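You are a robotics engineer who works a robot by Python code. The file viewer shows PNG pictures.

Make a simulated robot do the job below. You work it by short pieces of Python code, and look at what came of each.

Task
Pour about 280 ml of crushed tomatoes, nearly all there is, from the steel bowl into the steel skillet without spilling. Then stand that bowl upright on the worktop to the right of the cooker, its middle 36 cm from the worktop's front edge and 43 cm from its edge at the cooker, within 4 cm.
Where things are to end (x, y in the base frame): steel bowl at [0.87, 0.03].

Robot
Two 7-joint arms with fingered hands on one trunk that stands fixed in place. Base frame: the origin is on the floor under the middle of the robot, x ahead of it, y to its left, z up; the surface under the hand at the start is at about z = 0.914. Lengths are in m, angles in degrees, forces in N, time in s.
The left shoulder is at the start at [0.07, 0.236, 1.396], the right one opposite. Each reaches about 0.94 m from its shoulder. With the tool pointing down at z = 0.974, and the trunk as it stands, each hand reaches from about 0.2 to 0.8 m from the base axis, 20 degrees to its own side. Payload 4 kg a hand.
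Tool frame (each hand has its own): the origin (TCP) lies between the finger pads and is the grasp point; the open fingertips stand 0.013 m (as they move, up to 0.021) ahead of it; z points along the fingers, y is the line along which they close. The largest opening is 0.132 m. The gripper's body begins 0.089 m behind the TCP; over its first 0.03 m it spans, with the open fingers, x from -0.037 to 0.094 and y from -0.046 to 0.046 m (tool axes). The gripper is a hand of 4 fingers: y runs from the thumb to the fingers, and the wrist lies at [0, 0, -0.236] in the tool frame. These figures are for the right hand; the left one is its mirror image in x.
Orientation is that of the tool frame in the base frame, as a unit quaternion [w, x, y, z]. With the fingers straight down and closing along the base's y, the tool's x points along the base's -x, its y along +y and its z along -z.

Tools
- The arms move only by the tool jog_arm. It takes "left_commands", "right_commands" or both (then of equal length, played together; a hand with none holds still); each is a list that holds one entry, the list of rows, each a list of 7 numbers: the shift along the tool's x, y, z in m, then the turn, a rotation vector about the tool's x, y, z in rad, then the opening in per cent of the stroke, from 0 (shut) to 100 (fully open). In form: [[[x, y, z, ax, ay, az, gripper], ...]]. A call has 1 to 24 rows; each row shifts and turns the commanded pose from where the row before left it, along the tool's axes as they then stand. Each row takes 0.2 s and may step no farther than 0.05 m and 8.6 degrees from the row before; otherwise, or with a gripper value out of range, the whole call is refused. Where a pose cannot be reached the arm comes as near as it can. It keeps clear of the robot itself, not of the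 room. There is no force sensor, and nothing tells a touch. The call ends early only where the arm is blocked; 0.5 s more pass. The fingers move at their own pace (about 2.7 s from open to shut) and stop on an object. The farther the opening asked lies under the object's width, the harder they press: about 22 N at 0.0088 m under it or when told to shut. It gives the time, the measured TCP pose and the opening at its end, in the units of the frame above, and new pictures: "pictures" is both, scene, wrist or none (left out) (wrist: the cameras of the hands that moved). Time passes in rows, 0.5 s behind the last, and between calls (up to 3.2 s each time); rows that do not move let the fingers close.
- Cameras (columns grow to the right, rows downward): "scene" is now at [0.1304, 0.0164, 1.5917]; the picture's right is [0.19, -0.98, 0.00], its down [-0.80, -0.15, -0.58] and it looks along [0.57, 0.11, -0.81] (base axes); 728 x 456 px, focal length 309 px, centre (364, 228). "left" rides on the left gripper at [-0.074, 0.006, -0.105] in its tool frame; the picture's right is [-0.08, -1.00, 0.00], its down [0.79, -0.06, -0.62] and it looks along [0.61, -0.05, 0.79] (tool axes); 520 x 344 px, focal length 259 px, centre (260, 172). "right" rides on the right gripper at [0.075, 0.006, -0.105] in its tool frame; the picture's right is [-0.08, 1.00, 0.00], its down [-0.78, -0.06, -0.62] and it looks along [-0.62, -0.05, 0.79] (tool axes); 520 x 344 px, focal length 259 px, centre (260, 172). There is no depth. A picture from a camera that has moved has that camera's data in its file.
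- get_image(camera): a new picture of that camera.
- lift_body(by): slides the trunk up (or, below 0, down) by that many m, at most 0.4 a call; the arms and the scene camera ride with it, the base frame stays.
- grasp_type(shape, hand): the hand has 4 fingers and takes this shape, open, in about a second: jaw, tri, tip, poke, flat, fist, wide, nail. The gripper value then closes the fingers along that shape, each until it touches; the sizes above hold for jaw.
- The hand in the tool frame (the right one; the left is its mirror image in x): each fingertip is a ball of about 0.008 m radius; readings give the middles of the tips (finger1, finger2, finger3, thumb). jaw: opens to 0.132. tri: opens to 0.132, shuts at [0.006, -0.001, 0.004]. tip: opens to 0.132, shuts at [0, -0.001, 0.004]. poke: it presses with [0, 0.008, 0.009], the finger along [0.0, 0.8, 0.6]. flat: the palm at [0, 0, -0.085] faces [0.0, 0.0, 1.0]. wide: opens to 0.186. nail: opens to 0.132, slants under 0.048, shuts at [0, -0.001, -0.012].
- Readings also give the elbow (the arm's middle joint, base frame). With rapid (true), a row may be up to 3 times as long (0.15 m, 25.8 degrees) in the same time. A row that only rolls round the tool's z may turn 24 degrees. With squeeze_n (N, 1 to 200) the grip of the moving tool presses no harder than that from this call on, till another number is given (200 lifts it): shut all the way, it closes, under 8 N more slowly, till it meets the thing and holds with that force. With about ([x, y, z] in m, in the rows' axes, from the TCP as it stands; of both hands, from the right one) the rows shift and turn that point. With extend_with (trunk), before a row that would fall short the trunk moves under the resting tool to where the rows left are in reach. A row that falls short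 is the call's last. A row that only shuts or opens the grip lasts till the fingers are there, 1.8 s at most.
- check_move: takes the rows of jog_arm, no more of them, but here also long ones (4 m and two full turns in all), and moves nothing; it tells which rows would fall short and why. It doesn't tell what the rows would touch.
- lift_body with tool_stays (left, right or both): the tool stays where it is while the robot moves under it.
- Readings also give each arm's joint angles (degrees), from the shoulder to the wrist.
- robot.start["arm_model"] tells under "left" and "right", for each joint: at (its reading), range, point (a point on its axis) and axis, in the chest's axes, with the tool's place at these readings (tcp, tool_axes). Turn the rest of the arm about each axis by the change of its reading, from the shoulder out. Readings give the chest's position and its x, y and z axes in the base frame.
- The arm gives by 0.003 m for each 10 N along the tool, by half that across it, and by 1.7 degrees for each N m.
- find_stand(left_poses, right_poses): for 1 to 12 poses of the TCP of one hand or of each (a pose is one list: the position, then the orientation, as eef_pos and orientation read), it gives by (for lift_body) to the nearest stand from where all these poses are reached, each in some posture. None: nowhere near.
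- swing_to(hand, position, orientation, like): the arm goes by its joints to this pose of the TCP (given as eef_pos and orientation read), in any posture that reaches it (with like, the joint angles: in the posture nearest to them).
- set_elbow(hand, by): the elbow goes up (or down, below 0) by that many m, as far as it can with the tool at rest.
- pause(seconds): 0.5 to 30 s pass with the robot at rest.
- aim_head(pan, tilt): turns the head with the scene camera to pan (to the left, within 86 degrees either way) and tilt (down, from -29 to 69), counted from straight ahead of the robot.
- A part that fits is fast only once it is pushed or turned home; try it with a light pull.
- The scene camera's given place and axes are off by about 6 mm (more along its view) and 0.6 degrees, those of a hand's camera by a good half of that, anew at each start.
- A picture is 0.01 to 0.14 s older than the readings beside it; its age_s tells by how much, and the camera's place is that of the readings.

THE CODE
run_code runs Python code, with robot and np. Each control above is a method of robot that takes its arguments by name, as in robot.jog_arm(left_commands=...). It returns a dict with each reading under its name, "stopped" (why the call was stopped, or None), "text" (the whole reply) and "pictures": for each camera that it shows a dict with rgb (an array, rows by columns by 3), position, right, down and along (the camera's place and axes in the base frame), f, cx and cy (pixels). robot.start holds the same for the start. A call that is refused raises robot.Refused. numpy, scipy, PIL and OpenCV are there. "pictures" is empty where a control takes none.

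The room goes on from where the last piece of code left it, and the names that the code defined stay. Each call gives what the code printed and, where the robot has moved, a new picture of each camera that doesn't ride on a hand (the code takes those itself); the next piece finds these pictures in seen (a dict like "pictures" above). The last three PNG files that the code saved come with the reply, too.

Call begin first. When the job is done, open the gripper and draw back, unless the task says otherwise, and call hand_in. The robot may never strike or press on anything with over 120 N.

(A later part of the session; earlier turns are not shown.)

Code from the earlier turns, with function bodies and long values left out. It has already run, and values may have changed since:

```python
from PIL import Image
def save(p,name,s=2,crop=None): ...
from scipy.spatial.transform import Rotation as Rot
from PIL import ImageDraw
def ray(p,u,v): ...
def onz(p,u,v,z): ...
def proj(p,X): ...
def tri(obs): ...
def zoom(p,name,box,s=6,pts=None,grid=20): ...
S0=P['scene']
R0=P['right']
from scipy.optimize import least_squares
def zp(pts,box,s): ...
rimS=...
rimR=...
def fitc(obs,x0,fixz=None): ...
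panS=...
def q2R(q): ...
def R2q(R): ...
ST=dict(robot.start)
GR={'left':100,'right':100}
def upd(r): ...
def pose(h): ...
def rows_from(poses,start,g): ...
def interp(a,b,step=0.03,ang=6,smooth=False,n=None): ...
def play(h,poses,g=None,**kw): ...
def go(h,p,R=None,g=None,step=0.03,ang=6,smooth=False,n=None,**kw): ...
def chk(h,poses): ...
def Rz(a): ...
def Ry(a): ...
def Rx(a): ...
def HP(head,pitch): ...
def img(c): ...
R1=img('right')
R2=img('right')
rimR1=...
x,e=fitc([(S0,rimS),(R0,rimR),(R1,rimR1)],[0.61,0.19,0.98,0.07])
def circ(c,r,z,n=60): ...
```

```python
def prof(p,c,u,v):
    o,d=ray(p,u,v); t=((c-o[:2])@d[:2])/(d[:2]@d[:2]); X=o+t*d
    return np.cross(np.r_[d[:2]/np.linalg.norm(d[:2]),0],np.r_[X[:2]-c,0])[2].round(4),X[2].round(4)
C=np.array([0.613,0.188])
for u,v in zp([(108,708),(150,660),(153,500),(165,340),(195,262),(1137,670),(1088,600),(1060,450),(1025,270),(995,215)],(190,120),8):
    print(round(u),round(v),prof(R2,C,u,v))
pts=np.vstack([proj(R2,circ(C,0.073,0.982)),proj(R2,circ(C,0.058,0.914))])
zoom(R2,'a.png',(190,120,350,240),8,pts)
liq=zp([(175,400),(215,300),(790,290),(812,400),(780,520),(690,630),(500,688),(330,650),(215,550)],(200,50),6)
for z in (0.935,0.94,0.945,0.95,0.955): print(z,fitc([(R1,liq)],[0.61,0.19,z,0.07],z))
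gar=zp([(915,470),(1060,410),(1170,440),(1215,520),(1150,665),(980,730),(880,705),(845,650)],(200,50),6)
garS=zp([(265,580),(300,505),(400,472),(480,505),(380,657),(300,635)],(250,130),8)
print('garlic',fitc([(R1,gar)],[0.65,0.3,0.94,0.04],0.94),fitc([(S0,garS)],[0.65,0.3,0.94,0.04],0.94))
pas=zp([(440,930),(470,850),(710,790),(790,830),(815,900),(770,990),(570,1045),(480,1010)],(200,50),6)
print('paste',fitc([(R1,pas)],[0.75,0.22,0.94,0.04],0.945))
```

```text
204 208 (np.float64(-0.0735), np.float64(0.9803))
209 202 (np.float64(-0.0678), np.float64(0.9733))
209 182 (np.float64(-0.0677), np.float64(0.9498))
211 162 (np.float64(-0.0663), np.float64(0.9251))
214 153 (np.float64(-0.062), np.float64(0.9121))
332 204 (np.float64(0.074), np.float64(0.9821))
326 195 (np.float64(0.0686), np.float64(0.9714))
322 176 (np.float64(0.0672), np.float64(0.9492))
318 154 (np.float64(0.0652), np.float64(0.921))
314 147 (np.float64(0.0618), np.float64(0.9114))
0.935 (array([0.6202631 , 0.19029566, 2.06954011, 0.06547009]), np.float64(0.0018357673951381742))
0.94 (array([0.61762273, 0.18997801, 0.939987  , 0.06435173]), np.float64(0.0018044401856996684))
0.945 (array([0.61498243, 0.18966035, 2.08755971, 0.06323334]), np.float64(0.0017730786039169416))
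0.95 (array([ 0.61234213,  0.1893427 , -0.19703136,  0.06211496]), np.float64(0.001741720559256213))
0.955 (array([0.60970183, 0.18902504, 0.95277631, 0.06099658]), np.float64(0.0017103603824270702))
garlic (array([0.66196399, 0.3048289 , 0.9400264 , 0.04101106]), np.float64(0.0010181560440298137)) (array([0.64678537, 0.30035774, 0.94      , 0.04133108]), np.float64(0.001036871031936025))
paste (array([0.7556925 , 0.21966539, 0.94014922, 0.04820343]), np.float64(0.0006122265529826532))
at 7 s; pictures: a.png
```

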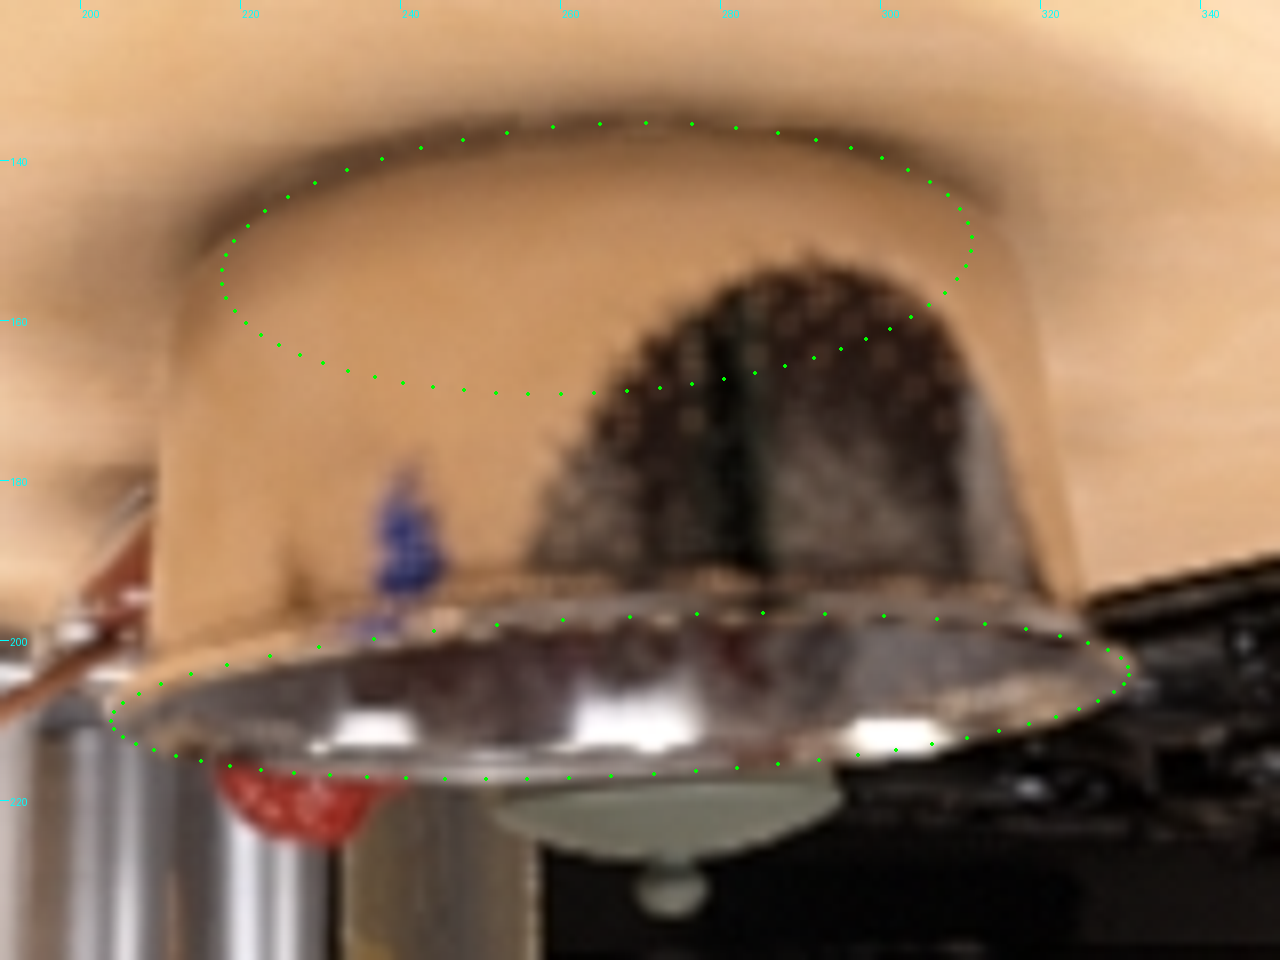

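```python
go('right',[0.46,0.0,1.12],HP(45,55))
go('right',[0.45,-0.30,1.15],HP(30,60))
chk('left',[(np.array([0.53,0.55,1.25]),HP(35,35))])
print(robot.find_stand(left_poses=[[0.613,0.188,0.95,*R2q(HP(30,35))],[0.87,0.03,0.95,*R2q(HP(-10,35))],[0.56,0.76,1.12,*R2q(HP(40,35))]])['text'])
```

```text
right at [ 0.4612 -0.0015  1.1204] err mm [ 1.2 -1.5  0.4] deg 0.33 w 0.132 J [111.6, 30.5, -116.3, 133.7, -45.1, -25.0, 50.2] elb [0.3654, -0.3852, 1.4963] t 8.6
right at [ 0.4446 -0.3016  1.1492] err mm [-5.4 -1.6 -0.8] deg 0.75 w 0.132 J [122.9, 88.4, -117.2, 138.9, -64.7, -5.4, 20.4] elb [0.1093, -0.5817, 1.4076] t 12.0
every row is in reach
left fingertips at the last pose, as now bent (base frame): [[0.501, 0.62, 1.266], [0.49, 0.613, 1.247], [0.479, 0.605, 1.228], [0.575, 0.489, 1.248]]
by: -0.2
at 12 s; pictures: scene
```

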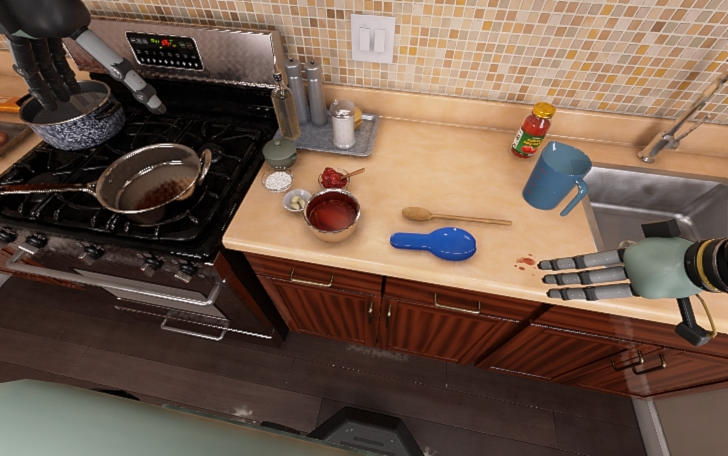

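```python
AM=robot.start['arm_model']
def fk(h,q,chest=None):
    m=AM[h];R=np.eye(3);t=np.zeros(3);pts=[]
    for i in range(7):
        a=np.array(m['axis'][i]);a/=np.linalg.norm(a);p=np.array(m['point'][i])
        pts.append(R@p+t)
        Ri=Rot.from_rotvec(a*np.radians(q[i]-m['at'][i])).as_matrix()
        t=R@(p-Ri@p)+t;R=R@Ri
    c=np.array(ST['chest position']) if chest is None else np.array(chest);A=np.array(ST['chest axes']).T
    return A@(R@np.array(m['tcp'])+t)+c, A@R@np.array(m['tool_axes']).T, np.array(pts)@A.T+c
print(fk('right',ST['right_joint angles'])[:2],pose('right'))
go('left',[0.60,0.60,1.25],HP(35,25))
L1=img('left');save(L1,'a.png',2.5)
print(fk('left',ST['left_joint angles']))
```

```text
(array([ 0.4414905 , -0.3025988 ,  1.15089117]), array([[-0.75235685, -0.49629116,  0.43322979],
       [-0.42458024,  0.86810832,  0.25719978],
       [-0.50373325,  0.00957434, -0.86384258]])) (array([ 0.4446, -0.3016,  1.1492]), array([[-0.7558071 , -0.49330264,  0.43059045],
       [-0.42254581,  0.86979287,  0.25478501],
       [-0.50021062,  0.01062413, -0.86583859]]))
left at [0.5993 0.5999 1.2497] err mm [-0.7 -0.1 -0.3] deg 0.08 w 0.132 J [-9.2, 110.7, -4.8, 114.9, -33.2, -44.3, -128.1] elb [0.121, 0.5615, 1.5093] t 15.9
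(array([0.59472219, 0.59649991, 1.25489572]), array([[-0.34241416, -0.57306629,  0.74456114],
       [-0.24078938,  0.81951098,  0.52004084],
       [-0.90819085, -0.00120375, -0.41860092]]), array([[0.0677014 , 0.15910014, 1.39633734],
       [0.06770167, 0.23240016, 1.39642268],
       [0.073506  , 0.32983039, 1.43299831],
       [0.11757386, 0.55814124, 1.5107499 ],
       [0.37232304, 0.48246522, 1.41652902],
       [0.41876598, 0.47353193, 1.35391781],
       [0.4597085 , 0.50213182, 1.33087727]]))
at 16 s; pictures: scene, a.png
```

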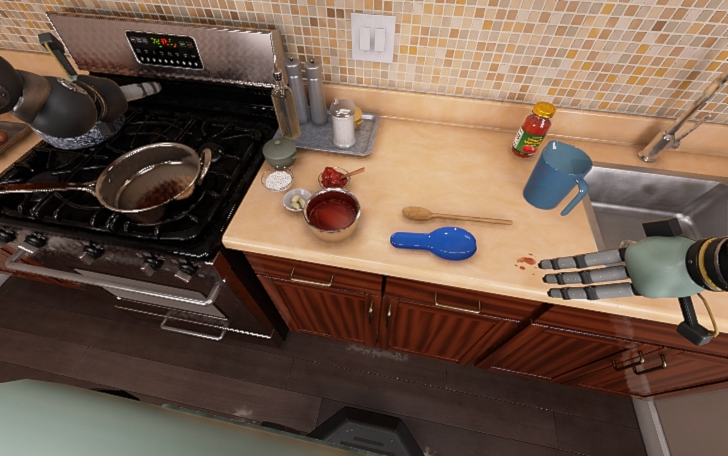

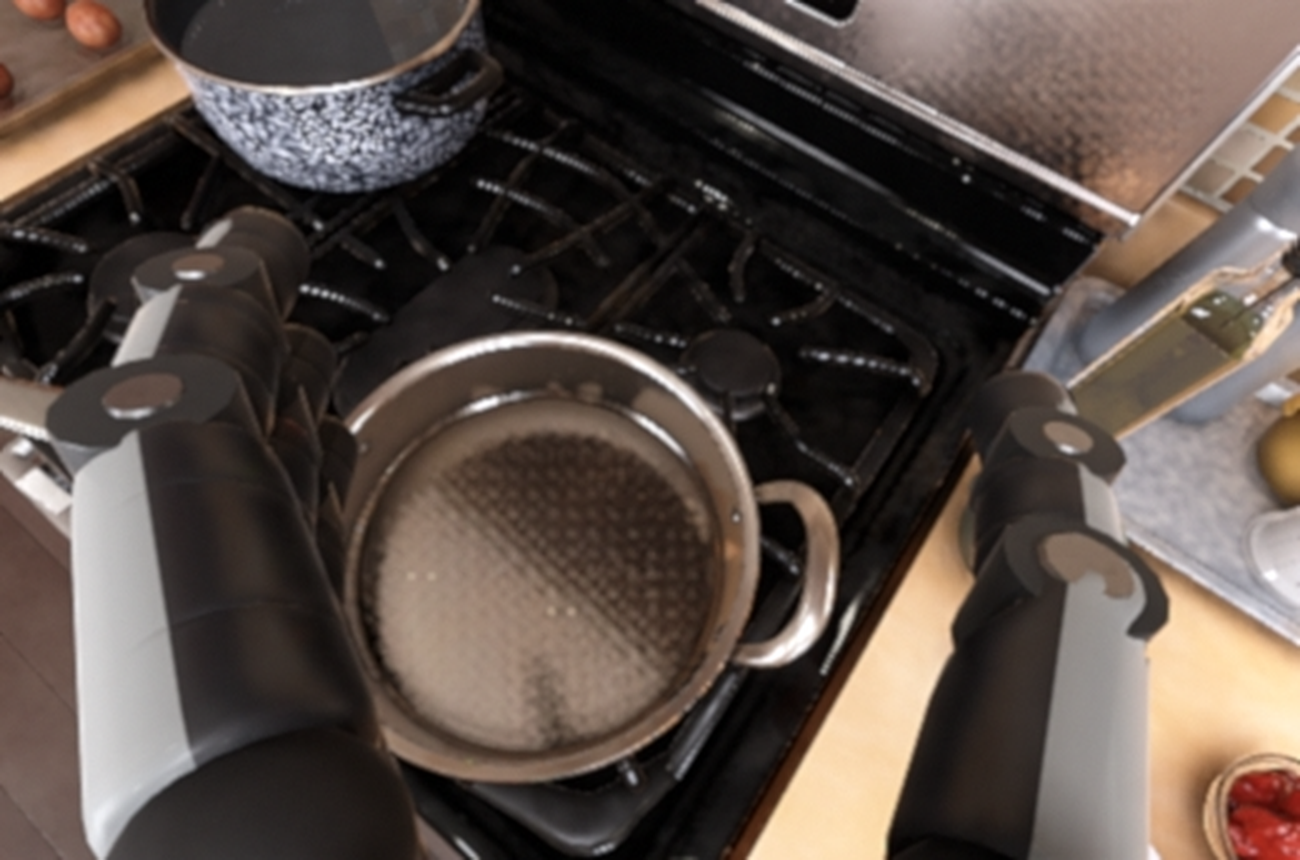

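```python
panL=zp([(350,420),(430,356),(540,331),(650,358),(725,430),(760,530),(745,630),(690,710),(610,762),(510,782),(410,760)],(0,0),2.5)
print(fitc([(S0,panS),(L1,panL)],[0.6,0.69,1.0,0.13]))
for z in(0.98,0.99,1.0,1.01,1.02): print(z,fitc([(L1,panL)],[0.6,0.69,z,0.13],z)[0].round(3),fitc([(S0,panS)],[0.6,0.69,z,0.13],z)[0].round(3))
print('helper',tri([(L1,825/2.5,565/2.5),(S0,1240/6,100+385/6)]))
go('left',[0.56,0.42,1.22],HP(35,25))
r=upd(robot.grasp_type(shape='wide',hand='left'));print(r['text'])
for g in (100,85,75,65,55):
    r=upd(robot.jog_arm(left_commands=[[[0,0,0,0,0,0,g]]]));GR['left']=g
    print(g,r['left_grip_width'],r['left_fingertips'])
    if g==75: L2=img('left');save(L2,'a.png',2)
r=upd(robot.jog_arm(left_commands=[[[0,0,0,0,0,0,100]]]));GR['left']=100
L3=img('left');save(L3,'b.png',2)
```

```text
(array([0.60686797, 0.67715901, 1.01088737, 0.13023472]), np.float64(0.008509454547337425))
0.98 [0.62  0.682 0.98  0.14 ] [0.628 0.715 1.    0.137]
0.99 [0.618 0.679 0.99  0.136] [0.62  0.704 0.99  0.134]
1.0 [0.616 0.676 1.    0.132] [0.612 0.692 1.008 0.132]
1.01 [0.614 0.673 1.01  0.129] [0.604 0.681 1.011 0.13 ]
1.02 [0.612 0.67  1.02  0.125] [0.596 0.669 1.02  0.128]
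helper [0.67171779 0.53730915 1.02655879]
left at [0.5594 0.4219 1.2196] err mm [-0.6  1.9 -0.4] deg 0.08 w 0.132 J [-44.5, 141.5, 26.9, 133.1, -79.8, -51.4, -52.2] elb [0.2855, 0.441, 1.5745] t 18.5
t: 19.4
left_eef_pos: [0.5596, 0.4223, 1.2191]
left_orientation: [0.512, -0.253, 0.805, 0.161]
left_grip_width: 0.1835
left_shape: wide
left_fingertips: [[-0.0228, 0.1014, -0.0128], [0.0001, 0.1018, -0.0124], [0.0234, 0.1003, -0.0118], [0.0002, -0.1017, -0.0156]]
left_joint angles: [-44.5, 141.4, 26.8, 133.0, -79.7, -51.5, -52.4]
left_elbow: [0.2871, 0.442, 1.5754]
right_eef_pos: [0.4447, -0.3013, 1.1499]
right_orientation: [0.25, -0.246, 0.934, 0.072]
right_grip_width: 0.132
right_shape: jaw
right_fingertips: [[0.0226, 0.0747, 0.0053], [0.0, 0.0734, 0.0042], [-0.0228, 0.0745, 0.005], [-0.0006, -0.0748, 0.0038]]
right_joint angles: [123.2, 88.4, -116.9, 139.0, -65.1, -5.0, 20.7]
right_elbow: [0.1083, -0.5843, 1.4038]
trunk travel left (down, up): [-0.875, 0.065]
chest position: [0.0036, -0.0016, 1.3947]
chest axes: [[1.0, 0.0, -0.0025], [0.0, 1.0, 0.0005], [0.0025, -0.0005, 1.0]]
head pan, tilt: [10.8, 54.2]
100 0.1836 [[-0.0228, 0.1014, -0.0128], [0.0001, 0.1018, -0.0124], [0.0234, 0.1003, -0.0118], [0.0006, -0.1028, -0.0164]]
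85 0.1563 [[-0.023, 0.0872, -0.0033], [-0.0005, 0.0874, -0.0029], [0.0226, 0.0862, -0.0033], [-0.0001, -0.0881, -0.0044]]
75 0.1372 [[-0.0232, 0.0765, 0.0044], [-0.0001, 0.0765, 0.0042], [0.0231, 0.0765, 0.0041], [0.0, -0.0793, 0.0022]]
65 0.1223 [[-0.0232, 0.0686, 0.0047], [-0.0002, 0.0677, 0.0059], [0.0221, 0.066, 0.0063], [-0.0006, -0.0704, 0.0047]]
55 0.1017 [[-0.0233, 0.0559, 0.0057], [0.0003, 0.0578, 0.0052], [0.0223, 0.0578, 0.0068], [0.0, -0.057, 0.0039]]
at 27 s; pictures: scene, a.png, b.png
```

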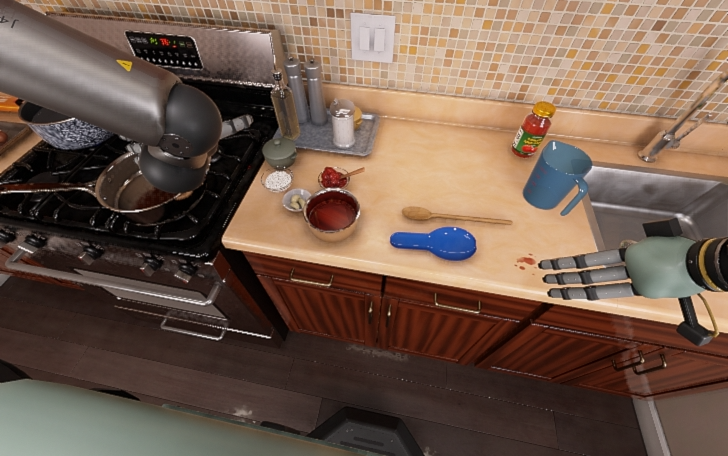

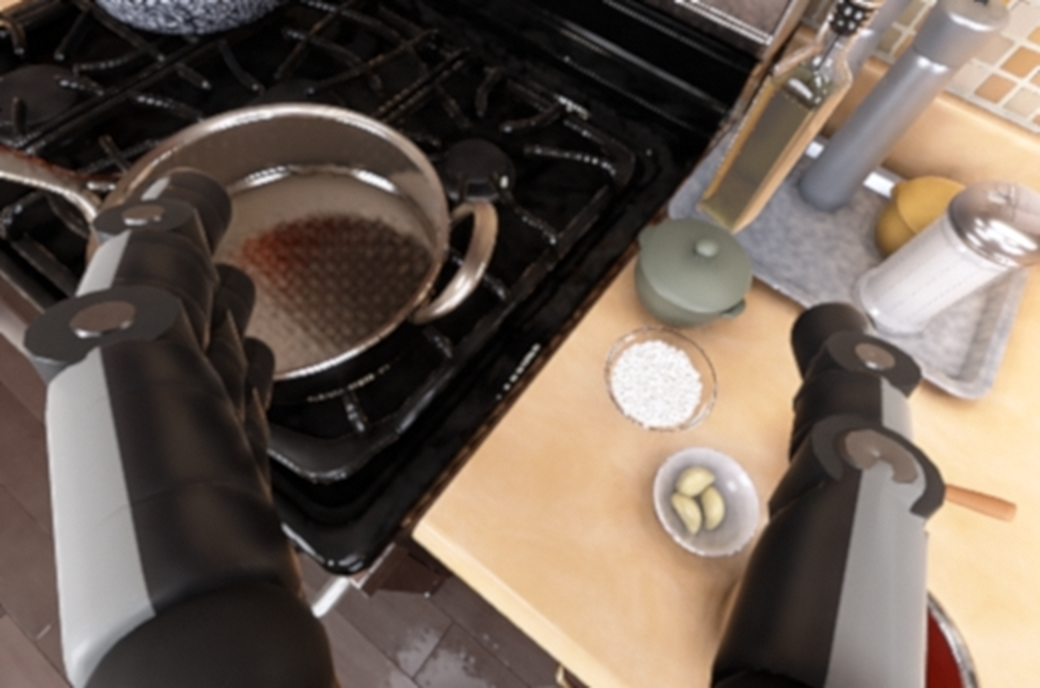

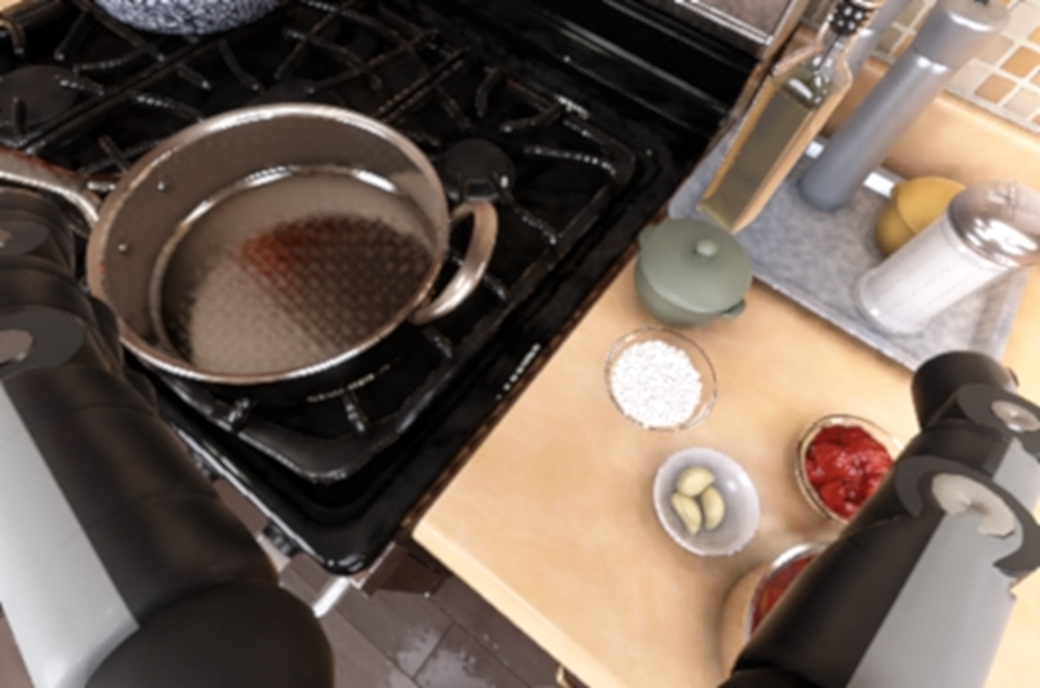

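```python
panL3=zp([(86,265),(110,195),(190,130),(295,102),(380,120),(435,175),(449,235),(420,305),(350,358),(250,384),(170,373),(110,325)],(0,0),2)
print(fitc([(L3,panL3),(L1,panL)],[0.6,0.69,1.0,0.13]))
print('helper',tri([(L1,825/2.5,565/2.5),(L3,478/2,258/2)]))
cam=np.array(S0['position']);p=np.array([0.40,0.03,1.33])
x=(p-cam);x[1]=0;x/=np.linalg.norm(x);z=np.array([0,1.,0]);Rv=np.stack([x,np.cross(z,x),z],1)
ps=interp(pose('right'),(p,Rv),n=2)
chk('right',ps)
```

```text
(array([0.61387945, 0.67118224, 1.01410817, 0.1278222 ]), np.float64(0.004408648298696194))
helper [0.68346921 0.53133508 1.02488417]
right hand would fall short: row 1, 2 (row 1: joint 4 at its end (1 is at the shoulder); short by 0.135 m and 39.0 degrees; another posture of the arm reaches the last pose; with extend_with the robot looks for a place from which the rows are in reach)
right fingertips at the last pose, as now bent (base frame): [[0.367, 0.036, 1.256], [0.35, 0.036, 1.272], [0.334, 0.036, 1.288], [0.454, 0.036, 1.379]]
at 27 s; pictures: scene
```

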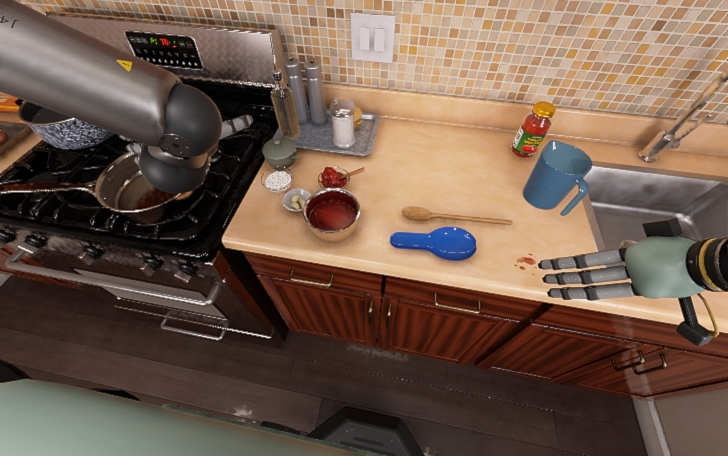

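```python
import cv2
def rectify(p,pos,R,x0,name,s=5000,yr=0.12,z0=-0.14,z1=0.08,circle=None):
    ys=np.arange(-yr,yr,1/s);zs=np.arange(z0,z1,1/s)
    Y,Z=np.meshgrid(ys,zs);X=pos+np.stack([np.full_like(Y,x0),Y,Z],-1)@R.T
    uv=proj(p,X).astype('float32')-0.5
    im=Image.fromarray(cv2.remap(np.asarray(p['rgb']).astype('uint8'),uv[...,0],uv[...,1],cv2.INTER_CUBIC))
    d=ImageDraw.Draw(im)
    for y in np.arange(-0.1,0.11,0.02):
        for z in np.arange(-0.12,0.07,0.02):
            a,b=(y+yr)*s,(z-z0)*s; d.ellipse([a-2,b-2,a+2,b+2],fill='lime')
        d.text(((y+yr)*s,2),'%.2f'%y,fill='blue')
    for z in np.arange(-0.12,0.07,0.02): d.text((2,(z-z0)*s),'%.2f'%z,fill='blue')
    if circle:
        cz,r=circle; d.ellipse([(yr-r)*s,(cz-r-z0)*s,(yr+r)*s,(cz+r-z0)*s],outline='red')
    im.save(name)
rectify(S0,np.array([0.5599,-0.0255,1.274]),HP(0,90),0.0,'a.png',circle=(0,0.0675))
```

```text
at 27 s; pictures: a.png
```

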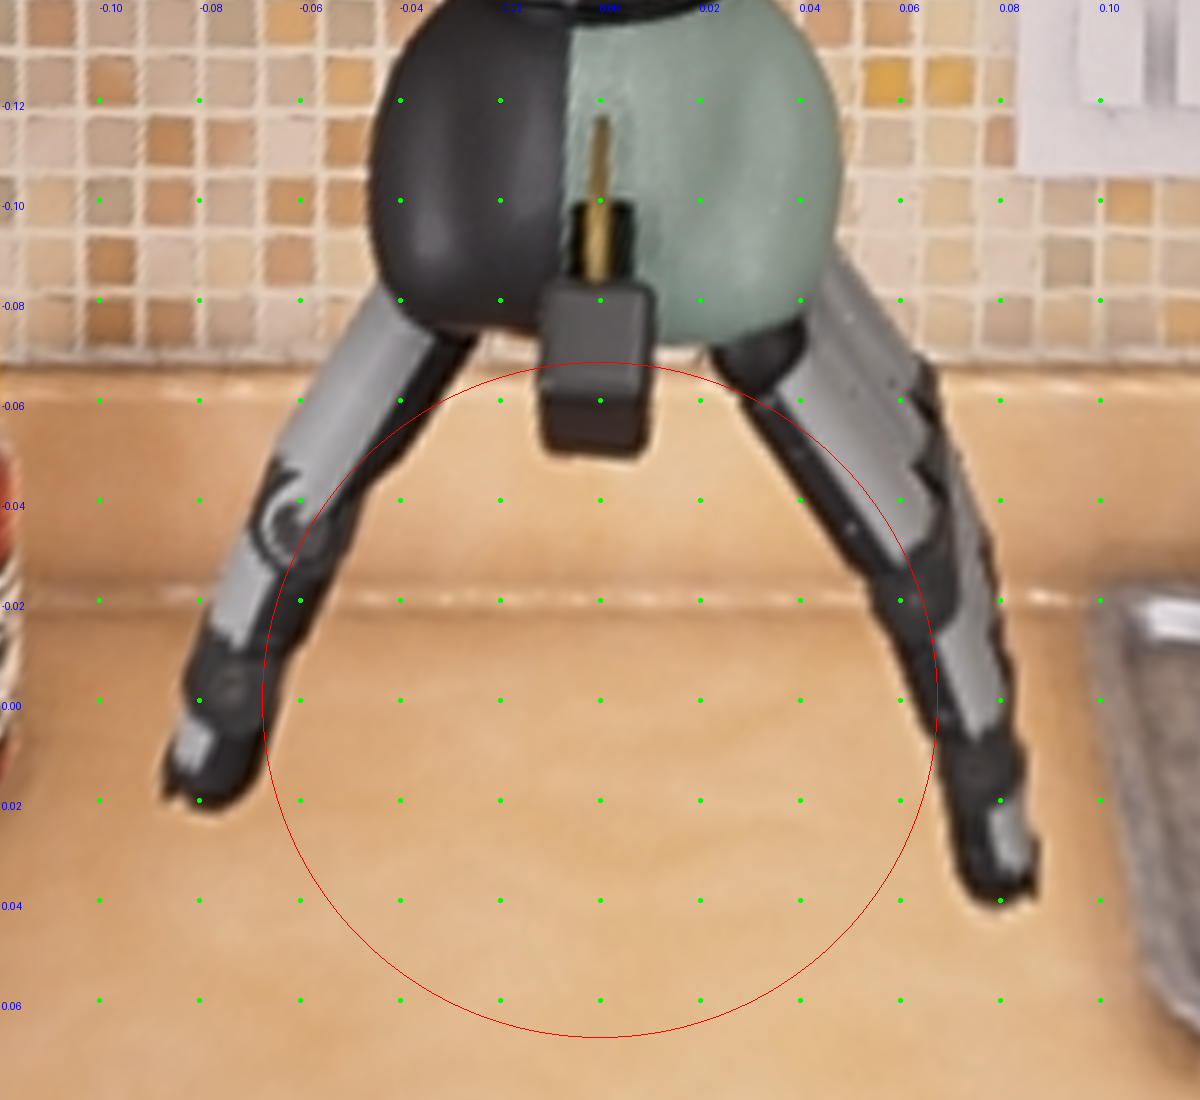

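```python
def toolpt(p,pos,R,u,v,x0):
    o,d=ray(p,u,v);o=R.T@(o-pos);d=R.T@d
    return (o+d*(x0-o[0])/d[0]).round(4)
pos,R=pose('left')
for nm,p,l in(('75',L2,[(103,318,-.033),(143,215,-.032),(878,455,-.0105),(875,356,-.0095)]),('100',L3,[(10,346,-.033),(15,238,-.032),(970,503,-.0105),(1015,415,-.0095)])):
    for u,v,x0 in l: print(nm,toolpt(p,pos,R,u/2,v/2,x0))
print(robot.jog_arm.__doc__)
```

```text
75 [-0.033   0.0538 -0.0509]
75 [-0.032   0.0663 -0.0206]
75 [-0.0105 -0.0594 -0.0464]
75 [-0.0095 -0.0756 -0.0176]
100 [-0.033   0.0601 -0.0571]
100 [-0.032   0.0791 -0.0312]
100 [-0.0105 -0.0692 -0.0553]
100 [-0.0095 -0.0943 -0.0337]
None
at 27 s; pictures: none, as the robot has not moved
```

```python
# finger link points (y,z) by gripper value
FK={100:[(0.024,-0.095),(0.064,-0.056),(0.086,-0.032),(0.102,-0.013)],75:[(0.024,-0.095),(0.056,-0.048),(0.070,-0.019),(0.0768,0.004)],55:[(0.024,-0.095),(0.050,-0.046),(0.057,-0.018),(0.057,0.005)]}
def fpts(g):
    gs=sorted(FK);A=np.array([FK[k] for k in gs])
    J=np.array([[np.interp(g,gs,A[:,i,j]) for j in range(2)] for i in range(4)])
    t=np.linspace(0,3,61);return np.stack([np.interp(t,range(4),J[:,0]),np.interp(t,range(4),J[:,1])],1),np.interp(t,range(4),[.011,.0095,.0085,.008]),t
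prof2=np.array([(0.060,0.0),(0.065,0.007),(0.0672,0.03),(0.0683,0.059),(0.074,0.065),(0.074,0.067)])
tt=np.linspace(0,5,200);PR=np.stack([np.interp(tt,range(6),prof2[:,0]),np.interp(tt,range(6),prof2[:,1])],1)
def contact(pitch,h,back,x0):
    R=HP(0,pitch)
    for g in np.arange(100,54,-0.5):
        F,rad,t=fpts(g);X=np.array([-back,0,h])+np.stack([np.full(len(F),x0),F[:,0],F[:,1]],1)@R.T
        rz=np.stack([np.hypot(X[:,0],X[:,1]),X[:,2]],1);D=rz[:,None]-PR[None];d=np.linalg.norm(D,axis=2)-rad[:,None]
        i,j=np.unravel_index(d.argmin(),d.shape)
        if d[i,j]<=0: return 'g%.0f link%.1f az%.0f el%.0f h%.3f'%(g,t[i],np.degrees(np.arctan2(-X[i,0],X[i,1])),np.degrees(np.arctan2(D[i,j,1],D[i,j,0])),X[i,2])
for pitch in(10,18,28):
    for back in(0.01,0.018,0.026):
        h=0.012+0.023*np.cos(np.radians(pitch))+0.004*np.sin(np.radians(pitch))
        print(pitch,back,round(h,3),[contact(pitch,h,back,x) for x in(-0.023,0,0.023)])
def ik(h,p,R,q0,chest,w=0.02):
    lo,hi=np.array(AM[h]['range']).T
    def res(q):
        a,B,_=fk(h,q,chest)
        return np.r_[(a-p)*100,Rot.from_matrix(R.T@B).as_rotvec()*30,w*(q-q0)/57]
    r=least_squares(res,np.clip(q0,lo+3.1,hi-3.1),bounds=(lo+3,hi-3));return r.x,np.linalg.norm(r.fun[:6])
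ch=np.array(ST['chest position'])+[0,0,-0.2]
q0=np.array([20,30,0,100,0,0,0.])
for nm,p,R in(('grasp',[0.593,0.188,0.95],HP(0,15)),('grasp-15',[0.593,0.193,0.95],HP(-15,15)),('over',[0.57,0.72,1.1],HP(35,15)),('pour',[0.58,0.70,1.13],Rz(35)@Rx(115)@HP(0,15)),('place',[0.85,0.035,0.95],HP(-15,15))):
  for q0 in (np.array([20,30,0,100,0,0,0.]),np.array([0,80,0,100,0,0,-90.]),np.array([0,50,30,100,-40,-30,-60.])):
    q,e=ik('left',np.array(p),R,q0,ch);print(nm,q.round(0),round(e,2),fk('left',q,ch)[2][3].round(2))
```

```text
10 0.01 0.035 ['g90 link1.2 az38 el0 h0.066', 'g76 link1.8 az28 el-3 h0.040', 'g72 link2.6 az16 el-6 h0.014']
10 0.018 0.035 ['g82 link1.7 az34 el-9 h0.064', 'g72 link2.7 az16 el-2 h0.036', 'g69 link3.0 az14 el-7 h0.012']
10 0.026 0.035 ['g76 link2.2 az26 el-34 h0.060', 'g70 link3.0 az17 el-0 h0.035', 'g67 link3.0 az20 el-7 h0.012']
18 0.01 0.035 ['g92 link1.4 az34 el25 h0.071', 'g77 link1.7 az30 el-3 h0.044', 'g71 link2.6 az17 el-7 h0.015']
18 0.018 0.035 ['g86 link1.6 az34 el8 h0.068', 'g72 link2.6 az18 el-1 h0.037', 'g68 link3.0 az17 el-7 h0.012']
18 0.026 0.035 ['g79 link1.9 az31 el-2 h0.065', 'g70 link3.0 az17 el-1 h0.034', 'g66 link3.0 az23 el-3 h0.012']
28 0.01 0.034 ['g93 link1.6 az24 el40 h0.073', 'g90 link0.8 az50 el-13 h0.063', 'g70 link2.8 az17 el-5 h0.015']
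28 0.018 0.034 ['g88 link1.7 az28 el27 h0.071', 'g72 link2.6 az18 el-3 h0.037', 'g67 link3.0 az20 el-4 h0.012']
28 0.026 0.034 ['g83 link1.8 az30 el11 h0.069', 'g70 link3.0 az17 el-2 h0.032', 'g64 link3.0 az27 el-4 h0.012']
grasp [-10. -14.  -4. 131.   7. -46.  71.] 0.0 [0.04 0.15 0.86]
grasp [ -63.  144.   28.  132.    5.  -77. -139.] 2.24 [0.34 0.42 1.3 ]
grasp [ -63.  144.   28.  132.    5.  -77. -139.] 2.24 [0.34 0.42 1.3 ]
grasp-15 [ -6.   9.   7. 129. -31. -42. 116.] 0.0 [0.06 0.29 0.85]
grasp-15 [ -58.  144.    8.  128.   45.  -52. -169.] 2.87 [0.33 0.43 1.32]
grasp-15 [ -58.  144.    8.  128.   45.  -52. -169.] 2.87 [0.33 0.43 1.32]
over [ 58.  -1.  68. 106.   3. -69.  33.] 0.0 [0.37 0.26 1.02]
over [  -2.  124.  -36.  106.    4.  -35. -136.] 0.0 [0.1  0.53 1.37]
over [   2.  121.  -36.  106.    2.  -34. -139.] 0.0 [0.09 0.54 1.36]
pour [ 10.  30.  22. 107.  25. -38. -18.] 0.0 [0.15 0.42 0.91]
pour [ 14.  23.  28. 107.  20. -36. -25.] 0.0 [0.17 0.38 0.9 ]
pour [ 23.  10.  38. 107.  11. -34. -38.] 0.0 [0.22 0.31 0.89]
place [ 34. -20.   5.  73.  -3. -34.  71.] 0.0 [0.28 0.12 0.94]
place [ -63.  144.   41.  102.    2.  -28. -147.] 15.56 [0.34 0.42 1.31]
place [  83.   22. -109.   73.    4.  -35. -169.] 0.0 [0.4  0.34 1.14]
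at 27 s; pictures: none, as the robot has not moved
```

```python
seq=[('ready',[0.58,0.30,1.2],HP(0,15)),('pre0',[0.49,0.188,1.05],HP(0,12)),('pre',[0.49,0.188,0.95],HP(0,12)),('grasp',[0.593,0.188,0.95],HP(0,12)),('up',[0.58,0.188,1.1],HP(0,12)),('mid',[0.58,0.45,1.1],HP(15,12)),('over',[0.57,0.74,1.1],HP(30,12)),('p45',[0.57,0.73,1.1],Rz(30)@Rx(45)@HP(0,12)),('p90',[0.58,0.70,1.13],Rz(30)@Rx(90)@HP(0,12)),('p120',[0.58,0.68,1.13],Rz(30)@Rx(120)@HP(0,12)),('back',[0.62,0.15,1.1],HP(-10,12)),('place',[0.85,0.037,0.95],HP(-20,12))]
for dz in(0,-0.1,-0.2):
    ch=np.array(ST['chest position'])+[0,0,dz];q=np.array([10,20,10,110,0,-30,80.]);print(dz)
    for nm,p,R in seq:
        q,e=ik('left',np.array(p),R,0.5*q+0.5*np.array([10,25,0,100,0,0,q[6]]),ch,0.05);print(' ',nm,q.round(0),round(e,2),fk('left',q,ch)[2][3].round(2))
```

```text
0
  ready [ -8.  21.  11. 136. -22. -51. 128.] 0.0 [0.06 0.36 1.07]
  pre0 [-33.   4. -13. 130.  15. -18.  85.] 0.0 [-0.09  0.25  1.09]
  pre [-31.   4. -13. 113.  13.  -3.  89.] 0.0 [-0.08  0.25  1.08]
  grasp [-15.   3. -11. 101.  12.  -9.  91.] 0.0 [0.01 0.24 1.05]
  up [-15.   4. -13. 126.  16. -32.  85.] 0.0 [0.01 0.25 1.05]
  mid [-16.  18.  17. 119.  -2. -31. 112.] 0.0 [0.01 0.35 1.07]
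  over [ -8.  35.  34.  88. -12. -19. 126.] 0.0 [0.06 0.45 1.12]
  p45 [-13.  45.  15.  90.  15. -25.  90.] 0.0 [0.04 0.48 1.15]
  p90 [-10.  48.   2.  92.  35. -26.  42.] 0.0 [0.06 0.49 1.16]
  p120 [ -9.  43.   0.  91.  40. -17.   8.] 0.0 [0.06 0.47 1.14]
  back [ -8.  -0.  -6. 120.  -5. -33.  91.] 0.0 [0.05 0.23 1.05]
  place [ 41.  -6. -12.  29.  -8.   9.  91.] 0.0 [0.32 0.19 1.15]
-0.1
  ready [ 18.  16.  24. 140. -81. -61. 169.] 0.9 [0.2  0.34 0.99]
  pre0 [-32. -20.  -3. 141.  -5. -31.  73.] 1.66 [-0.08  0.11  1.  ]
  pre [-35.  -7.  -6. 130.   3. -18.  81.] 0.0 [-0.1   0.19  0.99]
  grasp [-16.  -2.  -7. 118.   8. -24.  84.] 0.0 [0.01 0.21 0.95]
  up [ -7.  -3. -13. 137.  20. -50.  73.] 0.0 [0.06 0.21 0.95]
  mid [ -8.  18.  25. 129. -18. -46. 121.] 0.0 [0.05 0.35 0.97]
  over [ -4.  38.  41.  96. -24. -30. 131.] 0.0 [0.08 0.46 1.03]
  p45 [-15.  50.  25. 100.   5. -36.  95.] 0.0 [0.04 0.51 1.08]
  p90 [-14.  57.  10. 103.  30. -39.  46.] 0.0 [0.05 0.53 1.11]
  p120 [-12.  51.   7. 103.  36. -30.   9.] 0.0 [0.05 0.5  1.08]
  back [ -1.  -3.  -4. 130.  -8. -51.  92.] 0.0 [0.1  0.21 0.95]
  place [ 33.  -5. -10.  58.  -9. -13.  91.] 0.0 [0.28 0.2  1.02]
-0.2
  ready [ 34.  -6.  11. 140.  18. -99.  60.] 0.0 [0.29 0.2  0.92]
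  pre0 [ 15.  28. -56. 141.  81. -46.  64.] 6.76 [0.17 0.37 0.89]
  pre [ 12.  44. -72. 141.  81. -37.  84.] 1.05 [0.13 0.45 0.94]
  grasp [  2.  30. -36. 129.  41. -45.  95.] 0.0 [0.11 0.39 0.89]
  up [ 20.  -2. -27. 141.  81. -66.  23.] 0.11 [0.21 0.21 0.88]
  mid [ 50. -20.  41. 132.  81. -84. -32.] 0.54 [0.34 0.13 1.  ]
  over [ 83.   1.  87. 100.  24. -71. -16.] 0.0 [0.41 0.27 1.15]
  p45 [ 55.  -2.  72. 105. -13. -59.   1.] 0.0 [0.36 0.25 1.  ]
  p90 [ 23.  14.  43. 109.  -3. -45.  -4.] 0.0 [0.22 0.34 0.9 ]
  p120 [  8.  26.  32. 111.   6. -37. -17.] 0.0 [0.14 0.4  0.9 ]
  back [ 12. -20.   2. 135. -10. -70.  78.] 0.0 [0.17 0.11 0.88]
  place [ 34. -11.  -1.  72. -12. -29.  85.] 0.0 [0.28 0.17 0.93]
at 27 s; pictures: none, as the robot has not moved
```

```python
r=upd(robot.swing_to(hand='left',position=[0.58,0.35,1.20],orientation=R2q(HP(10,15)),like=[-12,20,10,132,-10,-45,115]))
print(r['text'])
```

```text
t: 32.1
left_eef_pos: [0.5798, 0.3508, 1.1992]
left_orientation: [0.606, -0.067, 0.791, 0.052]
left_grip_width: 0.1859
left_shape: wide
left_fingertips: [[-0.0229, 0.1022, -0.0118], [0.0002, 0.1017, -0.0126], [0.0227, 0.1021, -0.0122], [-0.0005, -0.1021, -0.0168]]
left_joint angles: [-5.5, 63.1, -17.5, 136.1, 23.9, -56.9, 137.9]
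left_elbow: [0.0835, 0.5406, 1.2278]
right_eef_pos: [0.4447, -0.301, 1.15]
right_orientation: [0.249, -0.247, 0.934, 0.072]
right_grip_width: 0.132
right_shape: jaw
right_fingertips: [[0.0226, 0.0747, 0.0053], [0.0, 0.0734, 0.0042], [-0.0228, 0.0745, 0.005], [-0.0006, -0.0748, 0.0038]]
right_joint angles: [123.0, 88.3, -117.1, 138.8, -64.8, -5.2, 20.6]
right_elbow: [0.1119, -0.5807, 1.403]
trunk travel left (down, up): [-0.875, 0.065]
chest position: [0.0032, -0.0005, 1.3964]
chest axes: [[1.0, 0.0, -0.0019], [0.0, 1.0, 0.0002], [0.0019, -0.0002, 1.0]]
head pan, tilt: [10.8, 54.2]
at 32 s; pictures: scene
```

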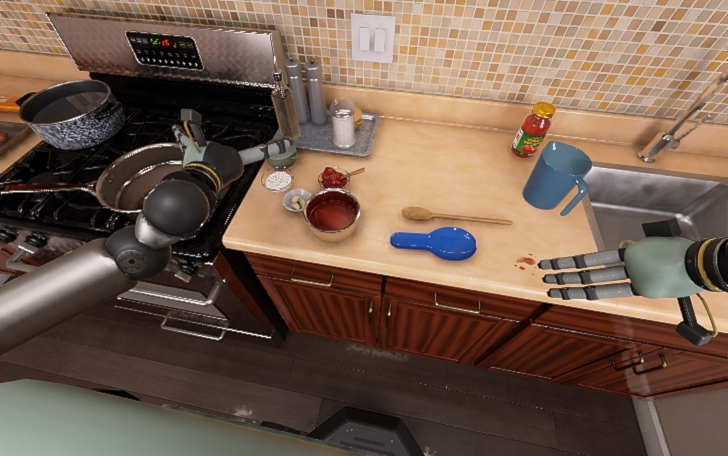

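```python
go('left',[0.55,0.22,1.08],HP(0,12))
go('left',[0.50,0.188,1.02],HP(0,12))
go('left',[0.51,0.188,0.975],HP(0,12))
chk('right',[(np.array([0.55,-0.09,1.12]),HP(75,55)),(np.array([0.55,-0.09,1.02]),HP(75,55))])
L4=img('left');zoom(L4,'a.png',(0,0,520,344),2.5,proj(L4,circ(C,0.074,0.981)),grid=50)
```

```text
left at [0.5497 0.2203 1.0813] err mm [-0.3  0.3  1.3] deg 0.37 w 0.1859 J [-7.9, 39.2, -39.3, 127.8, 45.3, -32.4, 103.3] elb [0.0571, 0.4368, 1.1149] t 33.9
left at [0.4989 0.1861 1.0185] err mm [-1.1 -1.9 -1.5] deg 0.39 w 0.1859 J [-14.2, 33.9, -45.9, 123.0, 51.5, -20.2, 99.0] elb [0.0167, 0.4124, 1.1011] t 35.1
left at [0.5125 0.1871 0.9769] err mm [ 2.5 -0.9  1.9] deg 0.47 w 0.1859 J [-11.9, 33.0, -47.0, 113.6, 49.3, -15.3, 105.4] elb [0.0287, 0.4038, 1.0941] t 36.0
every row is in reach
right fingertips at the last pose, as now bent (base frame): [[0.476, -0.086, 0.999], [0.481, -0.068, 1.012], [0.486, -0.05, 1.025], [0.625, -0.107, 1.013]]
at 36 s; pictures: scene, a.png
```

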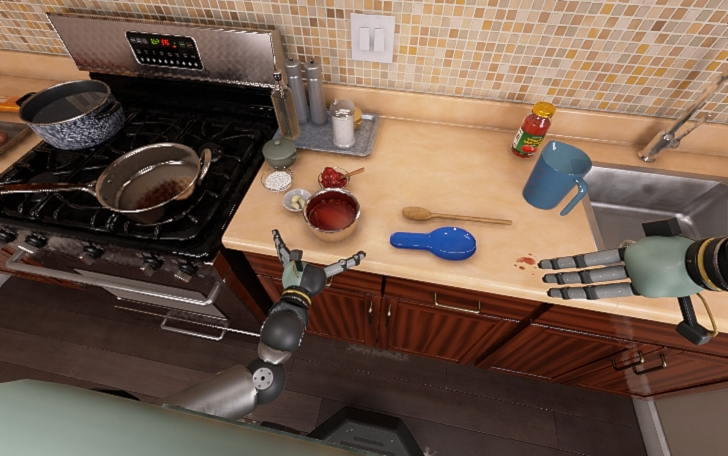

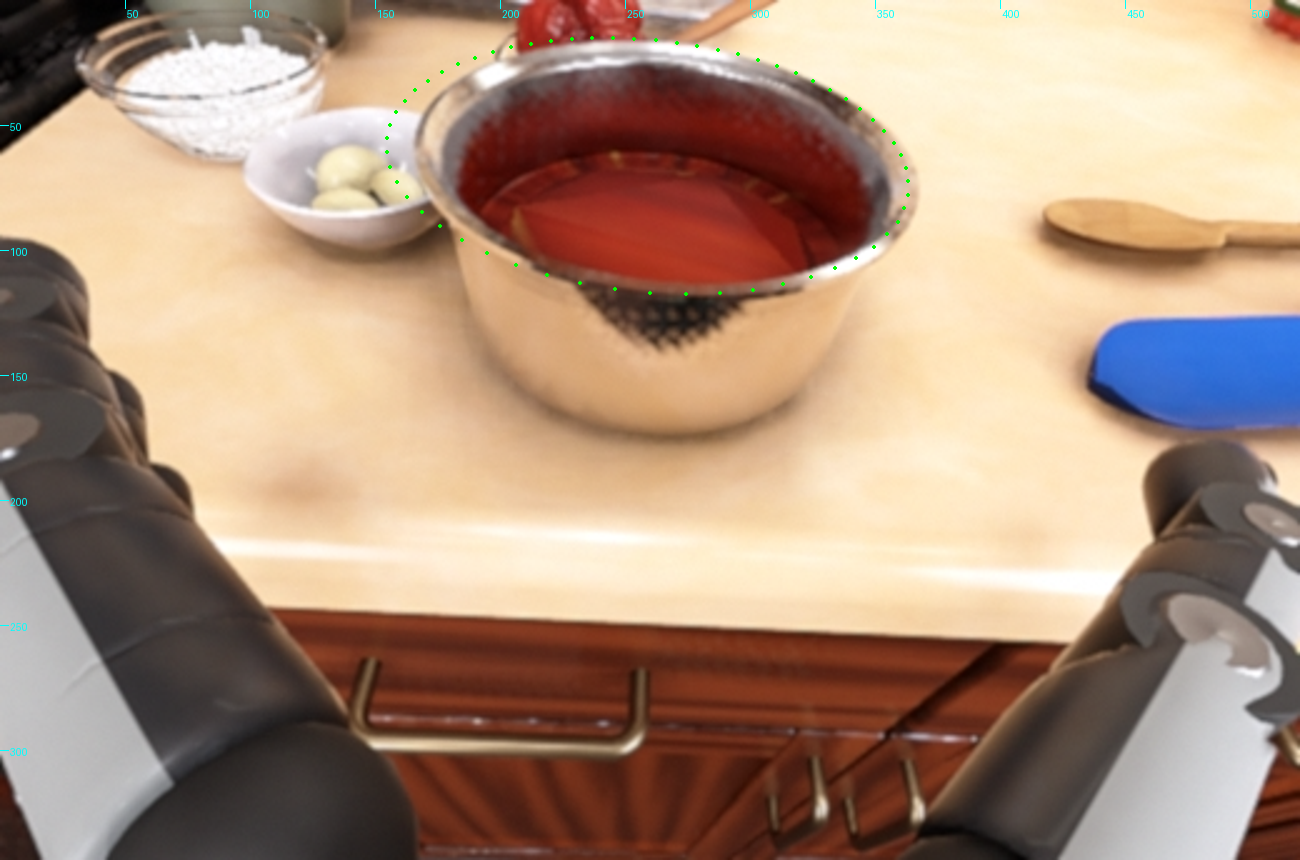

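```python
rimL4=zp([(416,150),(435,100),(510,58),(630,40),(760,60),(870,115),(917,185),(895,243),(820,284),(700,297),(580,283),(480,238),(435,198)],(0,0),2.5)
for z in(0.975,0.98,0.985): print(z,fitc([(L4,rimL4)],[0.61,0.19,z,0.07],z))
go('right',[0.55,-0.12,1.12],HP(75,55))
go('right',[0.55,-0.10,1.02],HP(75,55))
R3=img('right')
def flip(n):
    Image.open(n).rotate(180).save(n)
zoom(R3,'a.png',(130,90,400,280),5,proj(R3,circ(C,0.074,0.981)));flip('a.png')
```

```text
0.975 (array([0.62425916, 0.18211047, 0.97444223, 0.07726697]), np.float64(0.0025468361759308084))
0.98 (array([0.61364976, 0.1827216 , 2.1517905 , 0.07315706]), np.float64(0.0024112093753473757))
0.985 (array([0.60304011, 0.18333276, 0.98499945, 0.06904708]), np.float64(0.0022758951387610027))
right at [ 0.5503 -0.1197  1.1145] err mm [ 0.3  0.3 -5.5] deg 0.25 w 0.132 J [108.0, 50.8, -118.8, 109.9, -38.1, 14.6, -11.6] elb [0.3056, -0.4862, 1.4583] t 38.8
right at [ 0.5519 -0.1017  1.0214] err mm [ 1.9 -1.7  1.4] deg 0.1 w 0.132 J [96.2, 45.2, -121.3, 104.0, -29.5, 8.4, -16.0] elb [0.3326, -0.4645, 1.4106] t 40.1
at 40 s; pictures: scene, a.png
```

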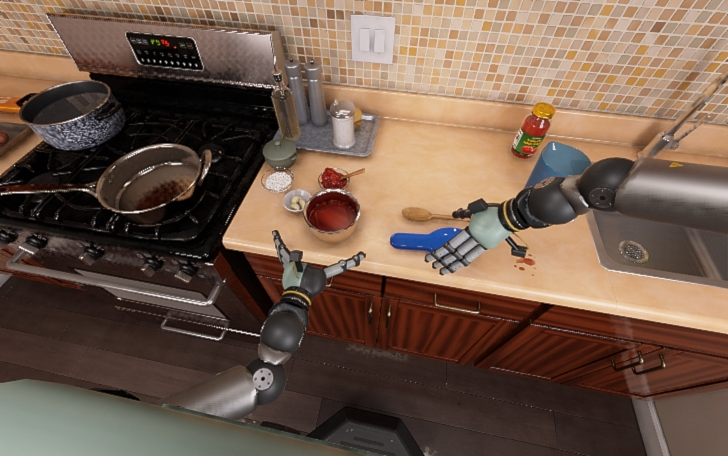

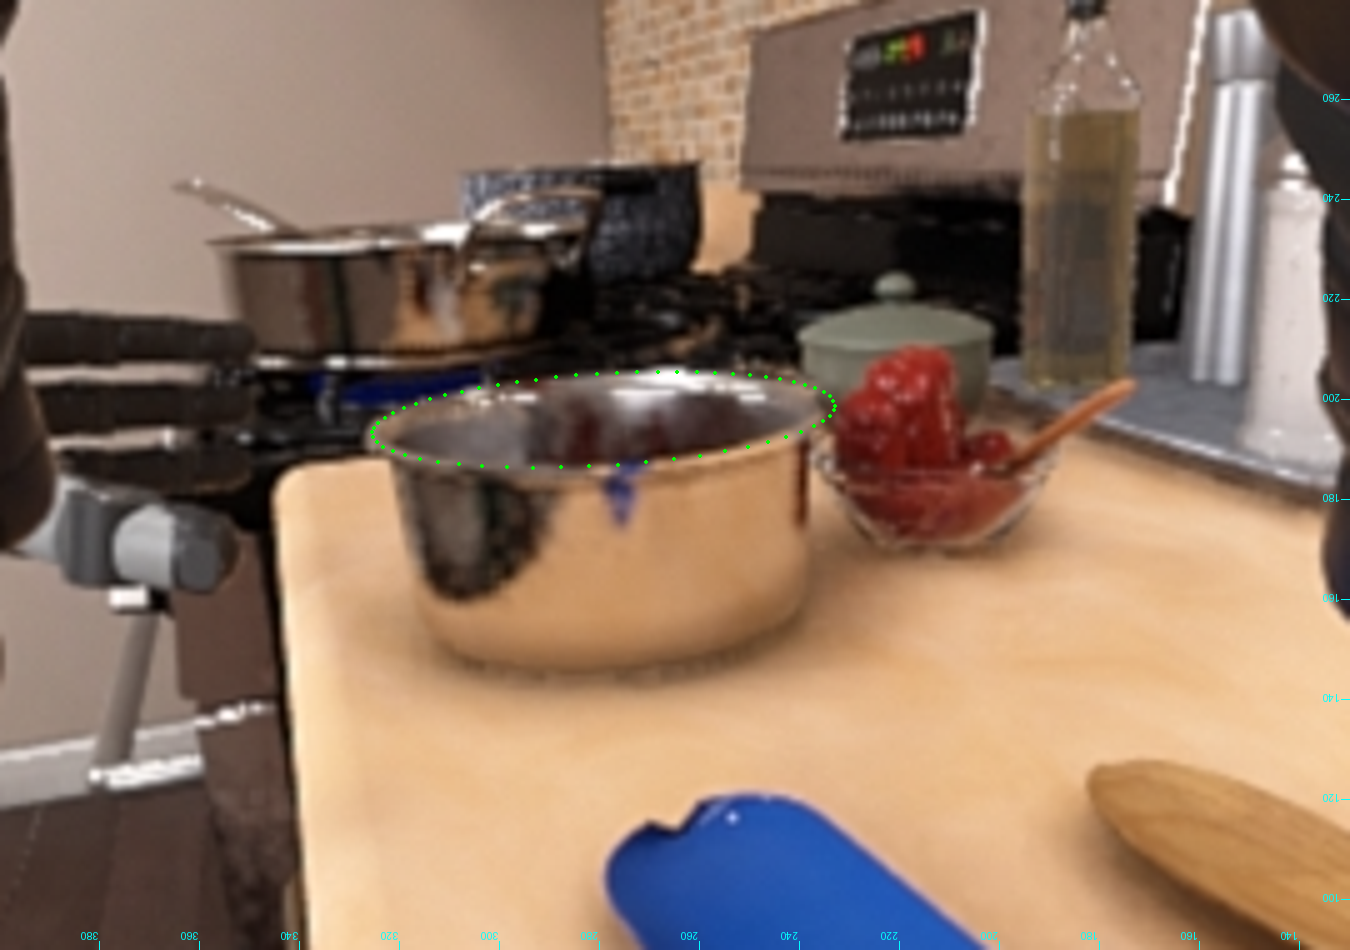

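```python
C=np.array([0.613,0.186])
go('left',[0.54,0.186,0.956],HP(0,12),step=0.015)
go('left',[0.598,0.186,0.951],HP(0,12),step=0.012,smooth=True)
R4=img('right');zoom(R4,'a.png',(150,110,380,250),6,proj(R4,circ(C,0.074,0.981)));flip('a.png')
L5=img('left');save(L5,'b.png',2.5)
```

```text
left at [0.5391 0.1881 0.9541] err mm [-0.9  2.1 -1.9] deg 0.35 w 0.1859 J [-8.5, 30.6, -46.1, 106.6, 46.1, -14.2, 108.9] elb [0.0465, 0.3922, 1.0867] t 41.2
left at [0.5984 0.1837 0.9531] err mm [ 0.4 -2.3  2.1] deg 0.36 w 0.1859 J [-0.8, 27.2, -44.7, 99.9, 41.4, -17.5, 110.9] elb [0.0854, 0.374, 1.0764] t 43.2
at 43 s; pictures: scene, a.png, b.png
```

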